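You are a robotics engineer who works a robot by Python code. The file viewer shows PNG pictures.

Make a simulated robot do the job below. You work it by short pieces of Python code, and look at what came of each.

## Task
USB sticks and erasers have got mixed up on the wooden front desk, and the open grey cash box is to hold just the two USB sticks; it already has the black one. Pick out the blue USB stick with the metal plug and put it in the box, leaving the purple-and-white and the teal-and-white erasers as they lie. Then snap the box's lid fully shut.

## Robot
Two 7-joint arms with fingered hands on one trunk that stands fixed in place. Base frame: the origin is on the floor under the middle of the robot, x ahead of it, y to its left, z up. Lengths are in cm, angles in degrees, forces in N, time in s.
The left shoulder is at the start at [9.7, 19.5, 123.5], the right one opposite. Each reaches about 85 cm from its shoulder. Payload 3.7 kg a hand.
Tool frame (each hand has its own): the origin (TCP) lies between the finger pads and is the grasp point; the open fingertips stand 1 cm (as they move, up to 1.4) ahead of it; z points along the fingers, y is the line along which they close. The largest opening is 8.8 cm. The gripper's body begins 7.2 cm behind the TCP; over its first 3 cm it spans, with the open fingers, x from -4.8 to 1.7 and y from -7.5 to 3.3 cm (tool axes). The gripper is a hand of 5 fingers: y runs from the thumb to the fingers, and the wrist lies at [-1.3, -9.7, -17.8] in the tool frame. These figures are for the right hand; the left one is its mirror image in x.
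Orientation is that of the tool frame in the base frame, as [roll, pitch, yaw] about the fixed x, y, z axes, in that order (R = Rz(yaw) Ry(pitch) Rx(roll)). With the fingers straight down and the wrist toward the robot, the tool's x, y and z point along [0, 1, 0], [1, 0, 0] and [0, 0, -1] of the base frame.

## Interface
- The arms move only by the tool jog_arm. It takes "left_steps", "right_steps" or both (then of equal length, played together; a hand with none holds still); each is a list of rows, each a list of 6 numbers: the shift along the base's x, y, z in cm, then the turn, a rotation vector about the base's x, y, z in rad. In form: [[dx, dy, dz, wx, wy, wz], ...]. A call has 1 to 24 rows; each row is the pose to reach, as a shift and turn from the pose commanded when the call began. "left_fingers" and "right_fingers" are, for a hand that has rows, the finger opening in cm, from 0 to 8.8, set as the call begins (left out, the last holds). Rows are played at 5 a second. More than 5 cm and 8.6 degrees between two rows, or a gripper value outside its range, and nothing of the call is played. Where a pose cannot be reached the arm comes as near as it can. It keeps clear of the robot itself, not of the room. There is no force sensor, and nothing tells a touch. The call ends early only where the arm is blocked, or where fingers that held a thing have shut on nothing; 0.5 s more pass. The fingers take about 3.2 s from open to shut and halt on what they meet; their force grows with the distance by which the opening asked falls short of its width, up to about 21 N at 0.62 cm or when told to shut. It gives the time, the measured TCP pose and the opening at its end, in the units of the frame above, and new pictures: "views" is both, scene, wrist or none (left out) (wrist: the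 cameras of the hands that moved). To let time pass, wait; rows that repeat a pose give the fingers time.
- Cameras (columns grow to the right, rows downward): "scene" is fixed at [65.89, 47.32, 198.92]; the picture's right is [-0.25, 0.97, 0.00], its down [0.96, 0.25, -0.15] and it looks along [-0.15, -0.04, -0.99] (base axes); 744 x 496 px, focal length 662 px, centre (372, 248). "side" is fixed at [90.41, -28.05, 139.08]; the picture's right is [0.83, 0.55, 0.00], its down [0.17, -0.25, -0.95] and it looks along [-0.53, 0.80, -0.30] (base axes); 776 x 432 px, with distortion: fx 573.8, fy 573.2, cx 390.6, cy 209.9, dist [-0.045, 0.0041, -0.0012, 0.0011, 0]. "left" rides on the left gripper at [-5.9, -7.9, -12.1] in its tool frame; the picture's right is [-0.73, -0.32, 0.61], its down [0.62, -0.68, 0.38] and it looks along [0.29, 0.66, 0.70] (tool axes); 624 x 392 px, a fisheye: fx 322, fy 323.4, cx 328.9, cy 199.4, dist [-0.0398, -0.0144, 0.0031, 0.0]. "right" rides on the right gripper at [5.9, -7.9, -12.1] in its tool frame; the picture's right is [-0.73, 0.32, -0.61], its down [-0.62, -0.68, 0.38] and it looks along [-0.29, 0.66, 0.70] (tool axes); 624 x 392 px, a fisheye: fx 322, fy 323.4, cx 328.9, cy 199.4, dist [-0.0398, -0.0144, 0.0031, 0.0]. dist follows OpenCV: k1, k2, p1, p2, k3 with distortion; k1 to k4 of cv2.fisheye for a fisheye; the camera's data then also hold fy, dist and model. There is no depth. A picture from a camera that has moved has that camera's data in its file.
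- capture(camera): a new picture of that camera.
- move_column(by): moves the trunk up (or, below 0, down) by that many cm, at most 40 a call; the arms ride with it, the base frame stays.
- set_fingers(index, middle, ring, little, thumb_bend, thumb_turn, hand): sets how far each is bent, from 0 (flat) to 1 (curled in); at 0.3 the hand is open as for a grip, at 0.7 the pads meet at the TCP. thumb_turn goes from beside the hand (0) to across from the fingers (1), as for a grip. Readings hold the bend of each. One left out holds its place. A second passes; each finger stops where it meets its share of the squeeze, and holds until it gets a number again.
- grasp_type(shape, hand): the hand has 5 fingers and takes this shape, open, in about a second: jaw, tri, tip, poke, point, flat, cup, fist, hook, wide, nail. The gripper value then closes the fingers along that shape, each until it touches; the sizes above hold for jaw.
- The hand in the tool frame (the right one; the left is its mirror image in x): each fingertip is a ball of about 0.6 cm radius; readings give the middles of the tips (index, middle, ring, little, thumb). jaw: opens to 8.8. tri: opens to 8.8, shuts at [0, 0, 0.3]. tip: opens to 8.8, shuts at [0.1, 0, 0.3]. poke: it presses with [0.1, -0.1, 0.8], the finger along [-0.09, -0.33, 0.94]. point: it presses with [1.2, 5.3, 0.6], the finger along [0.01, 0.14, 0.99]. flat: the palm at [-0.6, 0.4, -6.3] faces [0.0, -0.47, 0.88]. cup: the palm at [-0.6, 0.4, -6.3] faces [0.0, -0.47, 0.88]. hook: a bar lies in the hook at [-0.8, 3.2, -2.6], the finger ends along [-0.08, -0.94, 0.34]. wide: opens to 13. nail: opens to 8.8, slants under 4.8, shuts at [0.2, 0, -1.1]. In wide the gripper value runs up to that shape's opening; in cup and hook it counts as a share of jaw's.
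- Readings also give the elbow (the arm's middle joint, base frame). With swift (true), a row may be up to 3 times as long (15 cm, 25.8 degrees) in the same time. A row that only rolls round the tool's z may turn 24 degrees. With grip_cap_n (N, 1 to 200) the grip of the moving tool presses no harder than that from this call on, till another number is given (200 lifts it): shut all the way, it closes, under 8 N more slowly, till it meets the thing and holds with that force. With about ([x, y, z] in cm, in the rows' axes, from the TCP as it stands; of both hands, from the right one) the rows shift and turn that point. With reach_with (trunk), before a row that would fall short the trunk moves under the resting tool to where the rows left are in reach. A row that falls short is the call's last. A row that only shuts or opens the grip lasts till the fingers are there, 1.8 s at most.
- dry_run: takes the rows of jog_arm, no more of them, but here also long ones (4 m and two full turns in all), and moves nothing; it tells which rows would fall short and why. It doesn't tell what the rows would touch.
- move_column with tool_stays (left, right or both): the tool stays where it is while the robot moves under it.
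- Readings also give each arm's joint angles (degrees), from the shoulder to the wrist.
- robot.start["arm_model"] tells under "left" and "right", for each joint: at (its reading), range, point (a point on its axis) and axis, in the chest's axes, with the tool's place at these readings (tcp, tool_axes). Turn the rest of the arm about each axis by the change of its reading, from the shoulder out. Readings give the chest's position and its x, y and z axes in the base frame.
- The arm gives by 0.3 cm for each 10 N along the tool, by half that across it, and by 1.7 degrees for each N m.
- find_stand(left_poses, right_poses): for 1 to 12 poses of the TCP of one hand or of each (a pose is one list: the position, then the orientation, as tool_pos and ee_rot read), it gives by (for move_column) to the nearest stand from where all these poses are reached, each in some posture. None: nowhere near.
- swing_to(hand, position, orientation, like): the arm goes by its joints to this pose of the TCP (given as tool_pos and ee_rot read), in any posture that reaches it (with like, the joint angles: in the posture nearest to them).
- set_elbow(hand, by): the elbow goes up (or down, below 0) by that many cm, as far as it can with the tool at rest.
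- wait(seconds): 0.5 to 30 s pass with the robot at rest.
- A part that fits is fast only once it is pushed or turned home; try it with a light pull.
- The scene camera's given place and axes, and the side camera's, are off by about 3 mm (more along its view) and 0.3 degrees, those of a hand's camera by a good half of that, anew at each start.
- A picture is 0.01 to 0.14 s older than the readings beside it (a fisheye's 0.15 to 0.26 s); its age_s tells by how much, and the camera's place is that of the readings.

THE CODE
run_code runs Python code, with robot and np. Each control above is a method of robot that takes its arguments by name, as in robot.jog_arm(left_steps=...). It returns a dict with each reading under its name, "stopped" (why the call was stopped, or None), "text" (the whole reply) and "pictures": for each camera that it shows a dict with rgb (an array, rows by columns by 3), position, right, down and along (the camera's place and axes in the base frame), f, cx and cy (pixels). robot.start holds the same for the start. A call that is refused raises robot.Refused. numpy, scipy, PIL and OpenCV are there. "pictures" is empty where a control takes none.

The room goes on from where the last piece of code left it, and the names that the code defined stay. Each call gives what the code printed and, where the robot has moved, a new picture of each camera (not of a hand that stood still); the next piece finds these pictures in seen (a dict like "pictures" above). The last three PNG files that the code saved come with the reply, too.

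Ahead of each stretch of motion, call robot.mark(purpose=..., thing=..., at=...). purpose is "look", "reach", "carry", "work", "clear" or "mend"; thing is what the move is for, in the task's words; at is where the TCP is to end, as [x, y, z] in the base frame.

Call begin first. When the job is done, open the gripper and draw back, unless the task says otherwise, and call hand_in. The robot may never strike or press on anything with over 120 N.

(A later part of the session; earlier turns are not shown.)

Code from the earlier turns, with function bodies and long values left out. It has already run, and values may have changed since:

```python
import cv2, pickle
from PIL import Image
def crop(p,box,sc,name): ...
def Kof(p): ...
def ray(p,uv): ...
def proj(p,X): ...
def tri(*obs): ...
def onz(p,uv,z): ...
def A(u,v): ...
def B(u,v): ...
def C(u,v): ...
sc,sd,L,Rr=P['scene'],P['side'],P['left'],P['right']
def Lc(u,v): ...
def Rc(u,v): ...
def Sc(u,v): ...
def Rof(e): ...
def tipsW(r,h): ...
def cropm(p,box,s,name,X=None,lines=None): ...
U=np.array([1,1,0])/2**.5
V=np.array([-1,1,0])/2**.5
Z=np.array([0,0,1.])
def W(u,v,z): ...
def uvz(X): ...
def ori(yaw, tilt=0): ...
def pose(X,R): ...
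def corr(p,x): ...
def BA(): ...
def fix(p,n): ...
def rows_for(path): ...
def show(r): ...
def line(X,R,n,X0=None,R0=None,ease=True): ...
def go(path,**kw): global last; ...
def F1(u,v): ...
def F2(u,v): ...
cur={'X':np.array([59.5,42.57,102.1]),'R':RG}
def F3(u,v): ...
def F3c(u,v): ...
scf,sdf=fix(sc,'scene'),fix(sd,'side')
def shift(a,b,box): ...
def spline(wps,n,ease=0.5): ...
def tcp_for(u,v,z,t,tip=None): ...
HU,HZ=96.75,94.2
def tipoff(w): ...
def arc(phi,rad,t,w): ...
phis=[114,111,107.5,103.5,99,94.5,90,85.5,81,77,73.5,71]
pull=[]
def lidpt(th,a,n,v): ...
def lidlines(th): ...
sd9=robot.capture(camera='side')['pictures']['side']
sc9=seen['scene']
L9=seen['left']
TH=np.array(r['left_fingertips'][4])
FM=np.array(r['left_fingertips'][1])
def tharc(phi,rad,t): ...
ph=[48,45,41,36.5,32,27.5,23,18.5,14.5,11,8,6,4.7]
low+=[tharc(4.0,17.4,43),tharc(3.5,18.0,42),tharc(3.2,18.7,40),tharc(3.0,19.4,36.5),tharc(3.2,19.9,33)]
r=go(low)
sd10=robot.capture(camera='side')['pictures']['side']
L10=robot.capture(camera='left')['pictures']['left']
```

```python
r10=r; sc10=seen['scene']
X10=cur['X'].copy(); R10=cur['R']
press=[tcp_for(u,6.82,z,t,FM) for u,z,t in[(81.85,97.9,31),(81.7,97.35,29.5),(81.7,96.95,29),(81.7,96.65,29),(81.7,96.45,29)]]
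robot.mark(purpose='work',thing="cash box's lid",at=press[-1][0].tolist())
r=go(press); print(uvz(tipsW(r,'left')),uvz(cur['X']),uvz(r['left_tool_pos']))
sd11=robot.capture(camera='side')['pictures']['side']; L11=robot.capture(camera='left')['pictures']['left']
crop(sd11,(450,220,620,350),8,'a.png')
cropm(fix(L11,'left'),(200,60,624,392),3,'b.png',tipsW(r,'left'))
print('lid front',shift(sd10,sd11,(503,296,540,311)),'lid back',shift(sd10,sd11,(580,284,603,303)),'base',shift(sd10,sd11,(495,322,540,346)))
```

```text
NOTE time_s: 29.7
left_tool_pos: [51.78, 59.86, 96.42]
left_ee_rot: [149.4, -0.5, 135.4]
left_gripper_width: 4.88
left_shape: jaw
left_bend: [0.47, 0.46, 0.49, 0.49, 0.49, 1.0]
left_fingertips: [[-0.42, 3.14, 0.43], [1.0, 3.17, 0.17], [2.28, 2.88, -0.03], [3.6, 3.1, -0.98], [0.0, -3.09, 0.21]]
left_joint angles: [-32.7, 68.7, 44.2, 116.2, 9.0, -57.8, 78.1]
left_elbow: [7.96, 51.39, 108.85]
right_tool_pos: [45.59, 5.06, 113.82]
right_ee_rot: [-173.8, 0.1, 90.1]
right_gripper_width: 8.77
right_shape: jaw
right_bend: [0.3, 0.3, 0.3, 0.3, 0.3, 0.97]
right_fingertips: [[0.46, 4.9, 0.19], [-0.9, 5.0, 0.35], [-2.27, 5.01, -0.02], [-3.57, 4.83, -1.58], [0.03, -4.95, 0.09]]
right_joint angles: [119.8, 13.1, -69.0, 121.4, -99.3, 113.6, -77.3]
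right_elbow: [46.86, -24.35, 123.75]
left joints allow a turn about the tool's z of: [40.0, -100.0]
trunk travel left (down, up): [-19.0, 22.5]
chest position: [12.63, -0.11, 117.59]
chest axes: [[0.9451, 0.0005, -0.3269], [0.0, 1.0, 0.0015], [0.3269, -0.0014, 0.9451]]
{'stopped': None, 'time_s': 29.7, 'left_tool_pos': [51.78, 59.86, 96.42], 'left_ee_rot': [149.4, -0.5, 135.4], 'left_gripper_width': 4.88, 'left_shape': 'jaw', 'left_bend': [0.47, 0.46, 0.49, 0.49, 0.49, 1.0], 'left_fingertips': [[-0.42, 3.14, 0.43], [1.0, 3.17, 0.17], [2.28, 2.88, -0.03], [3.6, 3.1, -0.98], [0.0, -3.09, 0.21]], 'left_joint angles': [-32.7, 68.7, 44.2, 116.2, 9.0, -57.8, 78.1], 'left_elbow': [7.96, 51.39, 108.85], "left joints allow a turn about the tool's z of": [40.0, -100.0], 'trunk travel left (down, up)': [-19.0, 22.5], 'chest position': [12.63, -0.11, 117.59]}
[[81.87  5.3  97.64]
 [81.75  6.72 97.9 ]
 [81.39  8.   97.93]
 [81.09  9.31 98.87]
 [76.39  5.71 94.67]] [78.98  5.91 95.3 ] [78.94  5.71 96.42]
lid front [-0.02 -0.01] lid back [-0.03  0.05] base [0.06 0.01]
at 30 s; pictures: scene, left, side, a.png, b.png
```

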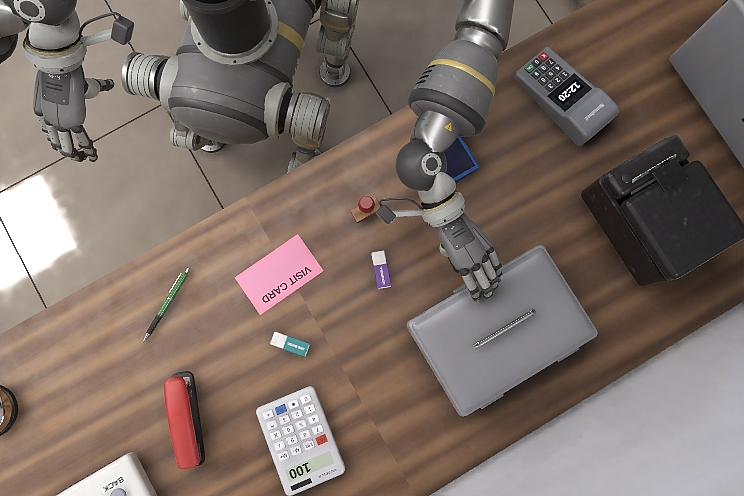

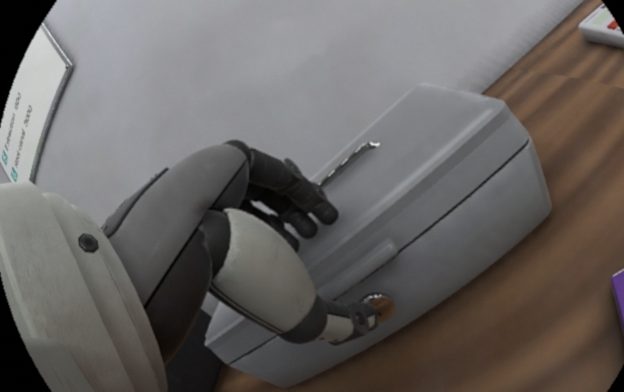

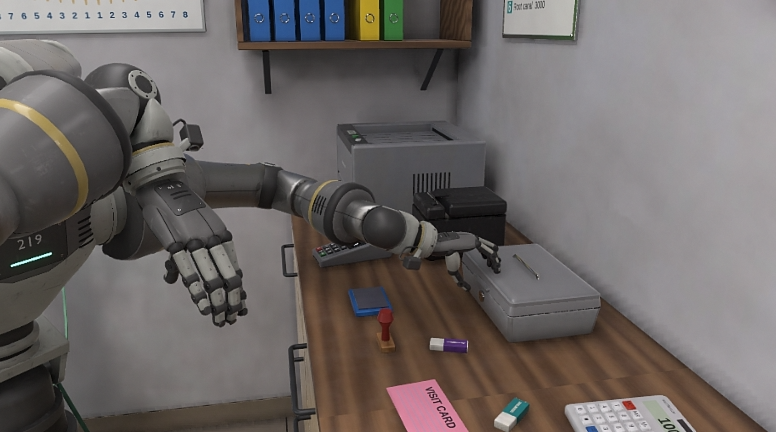

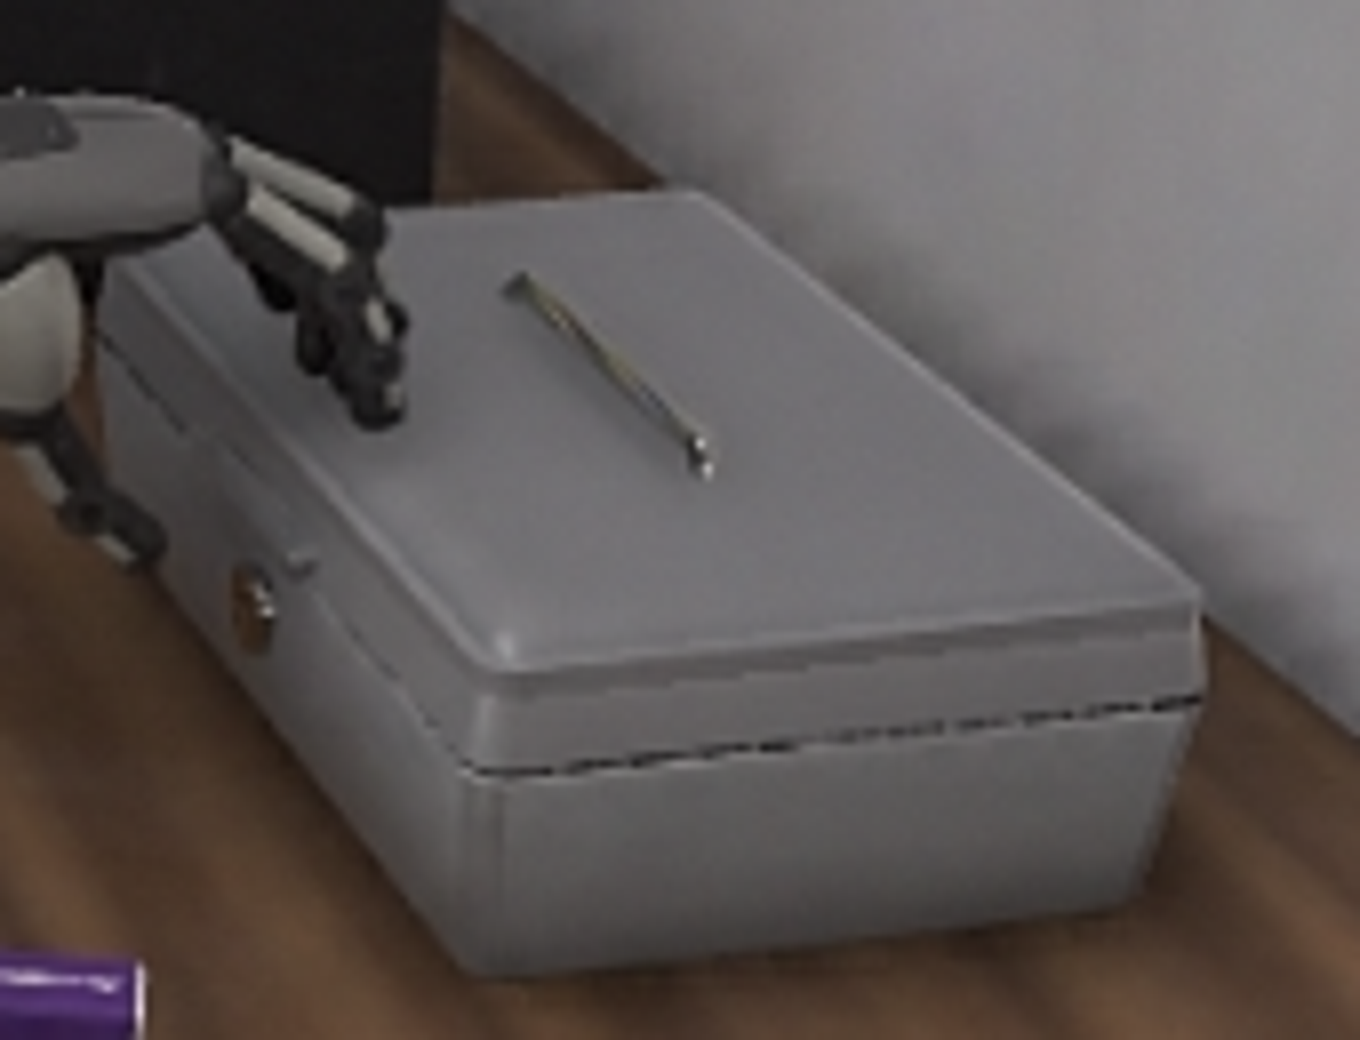

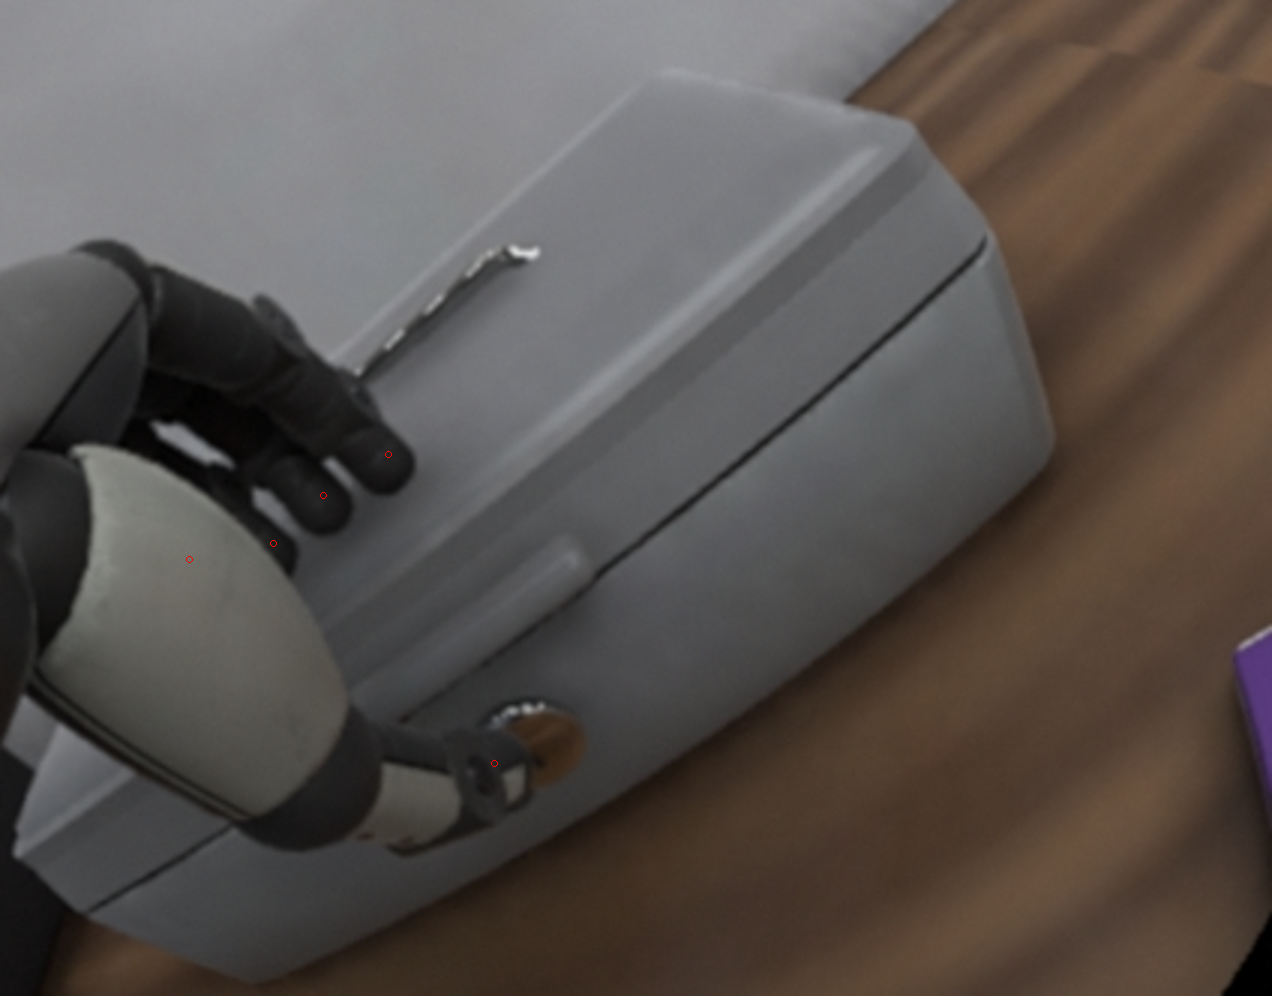

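```python
ims=[robot.capture(camera='side')['pictures']['side']['rgb'].astype(float) for _ in range(6)]
avg=np.mean(ims,0); g=avg.mean(2)
from scipy.ndimage import map_coordinates
xs=np.arange(512,598); out=[]
for x in xs:
    yc=220+(772+(703-772)*((x+.5-450)*8-480)/(1190-480))/8-.5
    y0=int(round(yc)); col=g[y0-4:y0+5,x]; bg=(col[:2].mean()+col[-2:].mean())/2
    out.append(np.clip(bg-col[2:-2],0,None).sum()/bg)
out=np.array(out); print('seam darkness px, front to back',[round(o.mean(),2) for o in np.array_split(out,6)])
def F8(u,v): return (450+u/8-.5,220+v/8-.5)
def onv(p,uv,v):
    o,d=ray(p,uv); return uvz(o+d*(v-o@V)/(d@V))
def onu(p,uv,u):
    o,d=ray(p,uv); return uvz(o+d*(u-o@U)/(d@U))
for uv in [(530,771),(1170,706),(540,697),(1170,632),(540,672),(1170,603)]: print(onv(sdf,F8(*uv),-5.6))
# rectified right side
us=np.arange(78,98.5,.0167); zs=np.arange(98.5,88,-.0167)
uu,zz=np.meshgrid(us,zs); XX=uu.reshape(-1,1)*U-5.6*V+zz.reshape(-1,1)*Z
pp=proj(sdf,XX).reshape(*uu.shape,2).astype(np.float32)
Image.fromarray(np.clip(cv2.remap(avg.astype(np.float32),pp[...,0],pp[...,1],cv2.INTER_CUBIC)*1.6,0,255).astype(np.uint8)).save('a.png')
crop(L11,(440,120,560,220),10,'b.png')
```

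```text
seam darkness px, front to back [np.float64(0.53), np.float64(0.53), np.float64(0.43), np.float64(0.36), np.float64(0.42), np.float64(0.53)]
[81.04 -5.6  94.07]
[95.59 -5.6  93.96]
[81.14 -5.6  95.76]
[95.37 -5.6  95.72]
[81.09 -5.6  96.33]
[95.29 -5.6  96.41]
at 30 s; pictures: a.png, b.png
```

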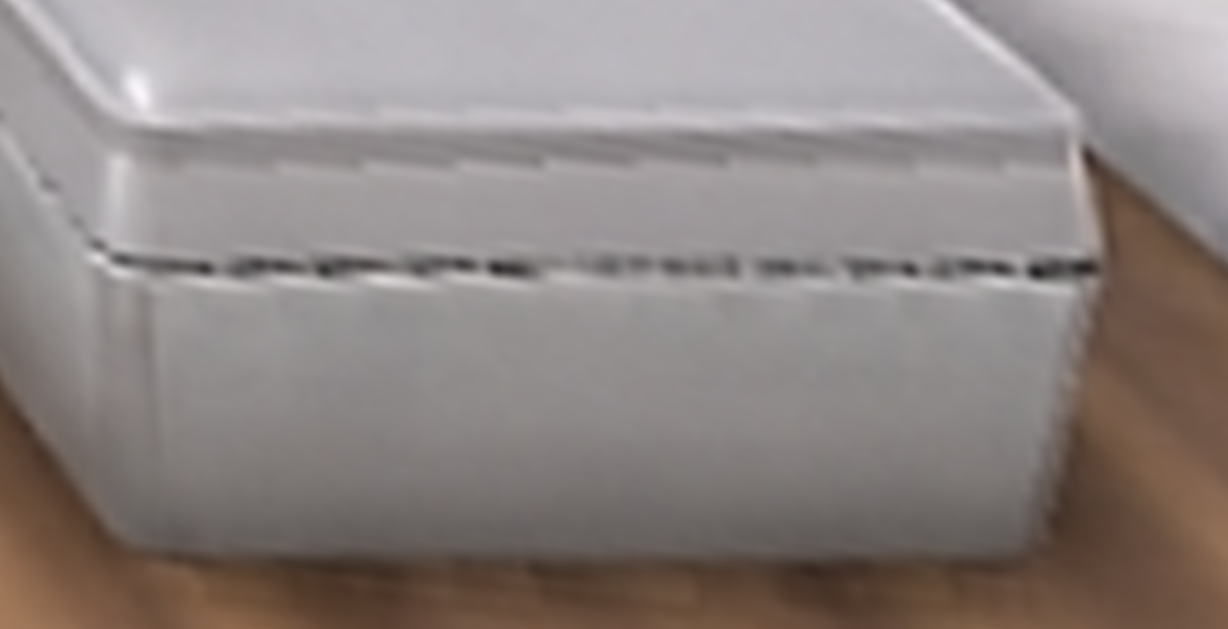

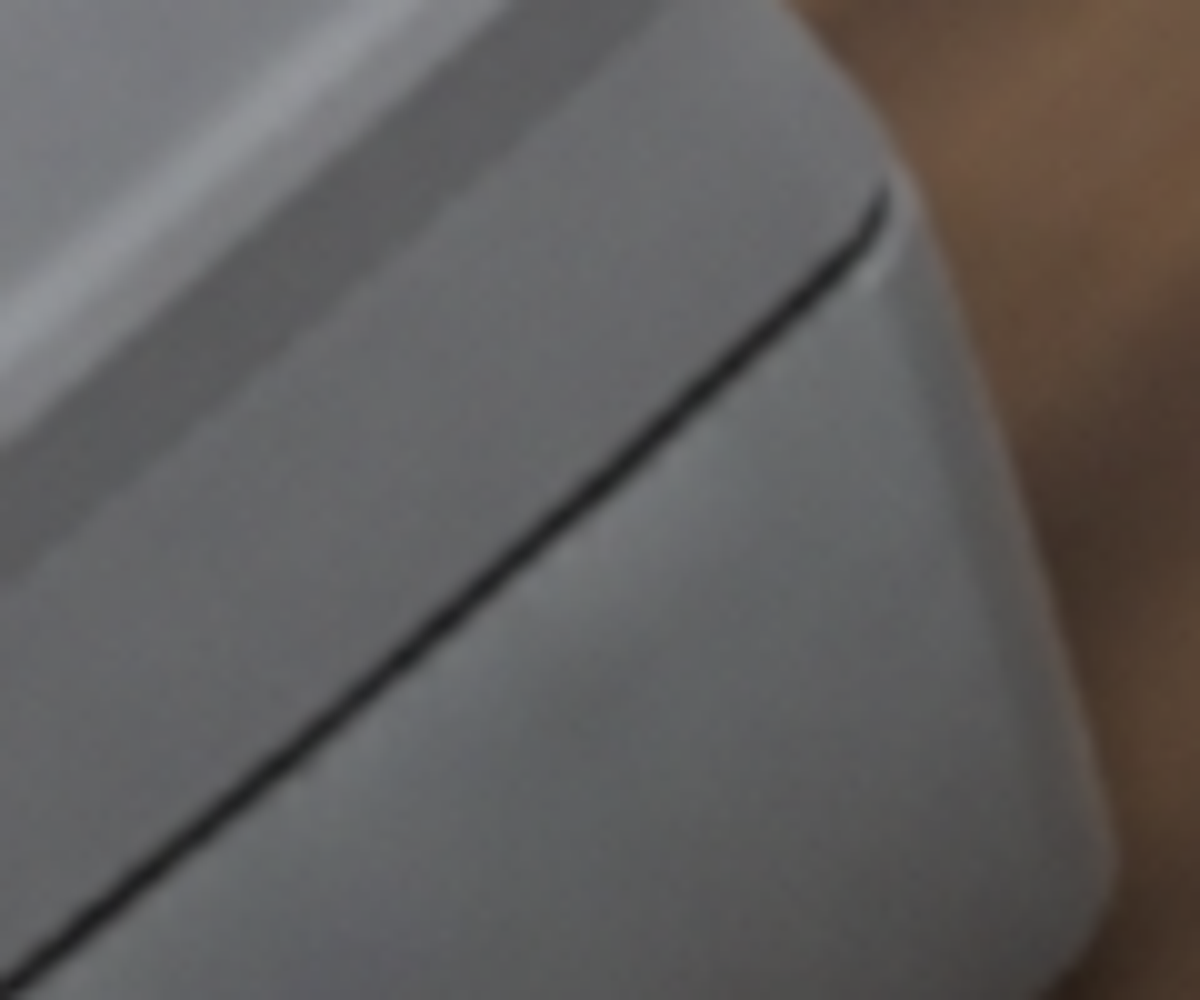

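```python
endX=W(72,7,111)
back=spline([(cur['X']+[0,0,4],cur['R']),(endX,ori(133,22))],8,0.7)
print(robot.dry_run(left_steps=rows_for(back))['text'])
robot.mark(purpose='clear',thing="cash box's lid",at=endX.tolist())
r=go(back,left_fingers=8.8)
sd12=robot.capture(camera='side')['pictures']['side']; sc12=robot.capture(camera='scene')['pictures']['scene']
print('lid front',shift(sd11,sd12,(503,296,540,311)),'base vs start',shift(sd,sd12,(500,325,600,346)))
for n,b in dict(purple=(366,245,396,292),teal=(265,326,315,362),stamp=(345,192,388,228)).items(): print(n,shift(sc,sc12,b))
crop(sd12,(450,220,620,350),7,'a.png')
```

```text
every row is in reach
left fingertips at the last pose, as now bent (base frame): [[48.5, 57.5, 111.8], [47.5, 58.7, 111.9], [46.4, 59.4, 112.1], [45.3, 60.2, 113.1], [44.0, 54.0, 109.7]]
{'stopped': None, 'time_s': 31.7, 'left_tool_pos': [45.92, 55.97, 110.97], 'left_ee_rot': [158.2, -0.3, 133.1], 'left_gripper_width': 8.7, 'left_shape': 'jaw', 'left_bend': [0.31, 0.3, 0.3, 0.3, 0.3, 0.97], 'left_fingertips': [[-0.49, 4.8, 0.32], [0.88, 4.97, 0.21], [2.23, 5.01, 0.04], [3.64, 4.78, -1.59], [0.01, -4.93, 0.09]], 'left_joint angles': [-29.2, 65.9, 75.1, 128.2, 43.6, -82.7, 49.8], 'left_elbow': [7.2, 51.11, 108.86], "left joints allow a turn about the tool's z of": [160.0, -50.0], 'trunk travel left (down, up)': [-19.0, 22.5], 'chest position': [12.76, 0.02, 117.56]}
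lid front [-0.04 -0.02] base vs start [ 0.06 -0.05]
purple [-0.02  0.03]
teal [0.01 0.01]
stamp [ 0.1  -0.01]
at 32 s; pictures: scene, left, side, a.png
```

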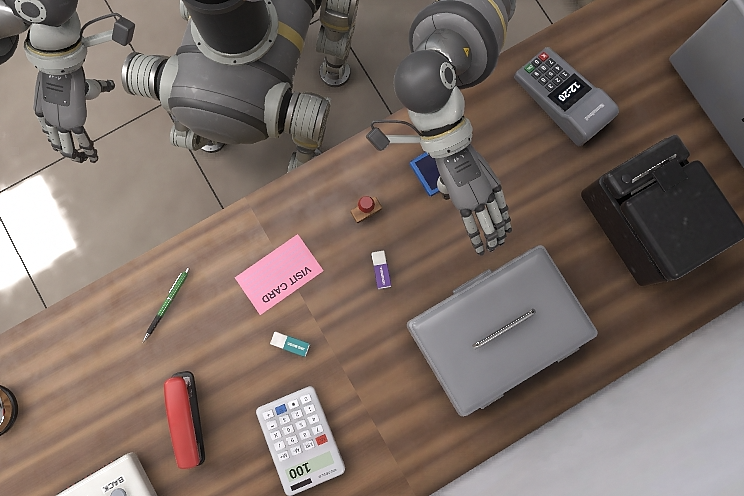

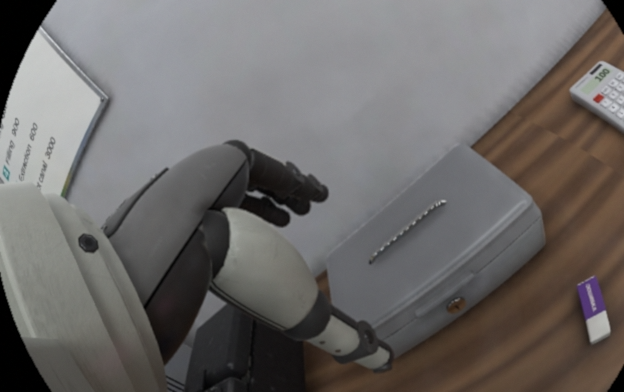

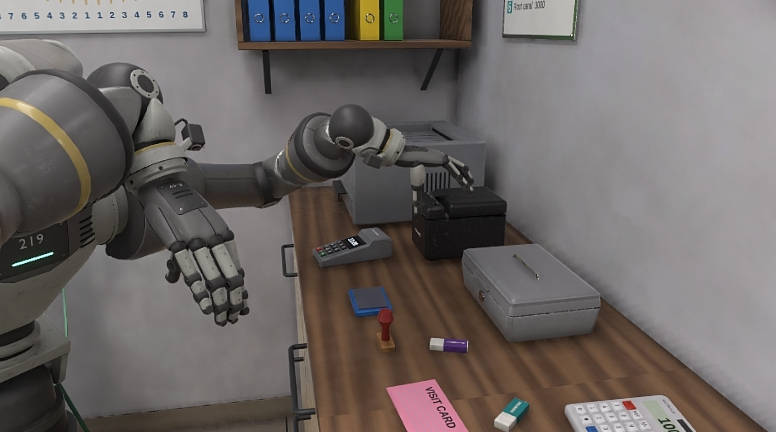

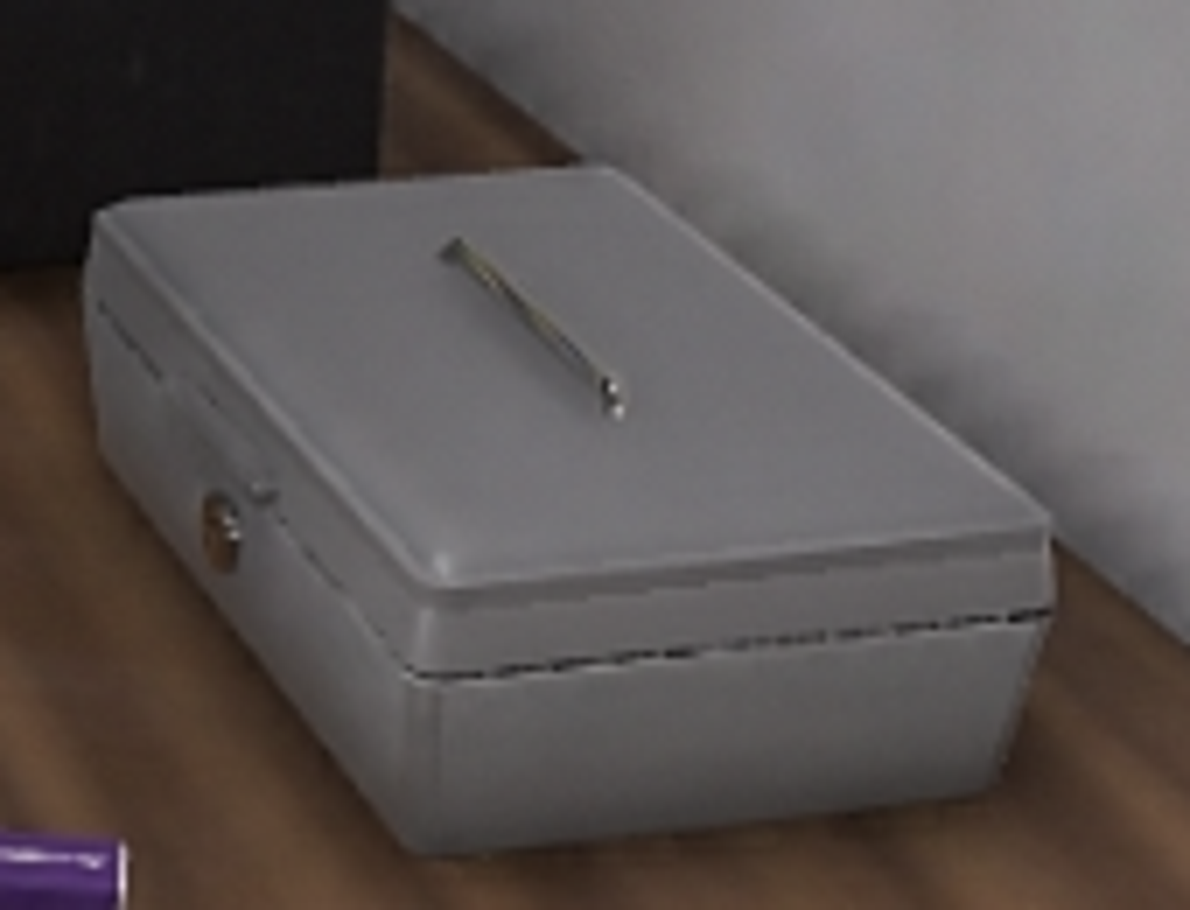

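Request:
hand_in()

```text
Handed in.
```

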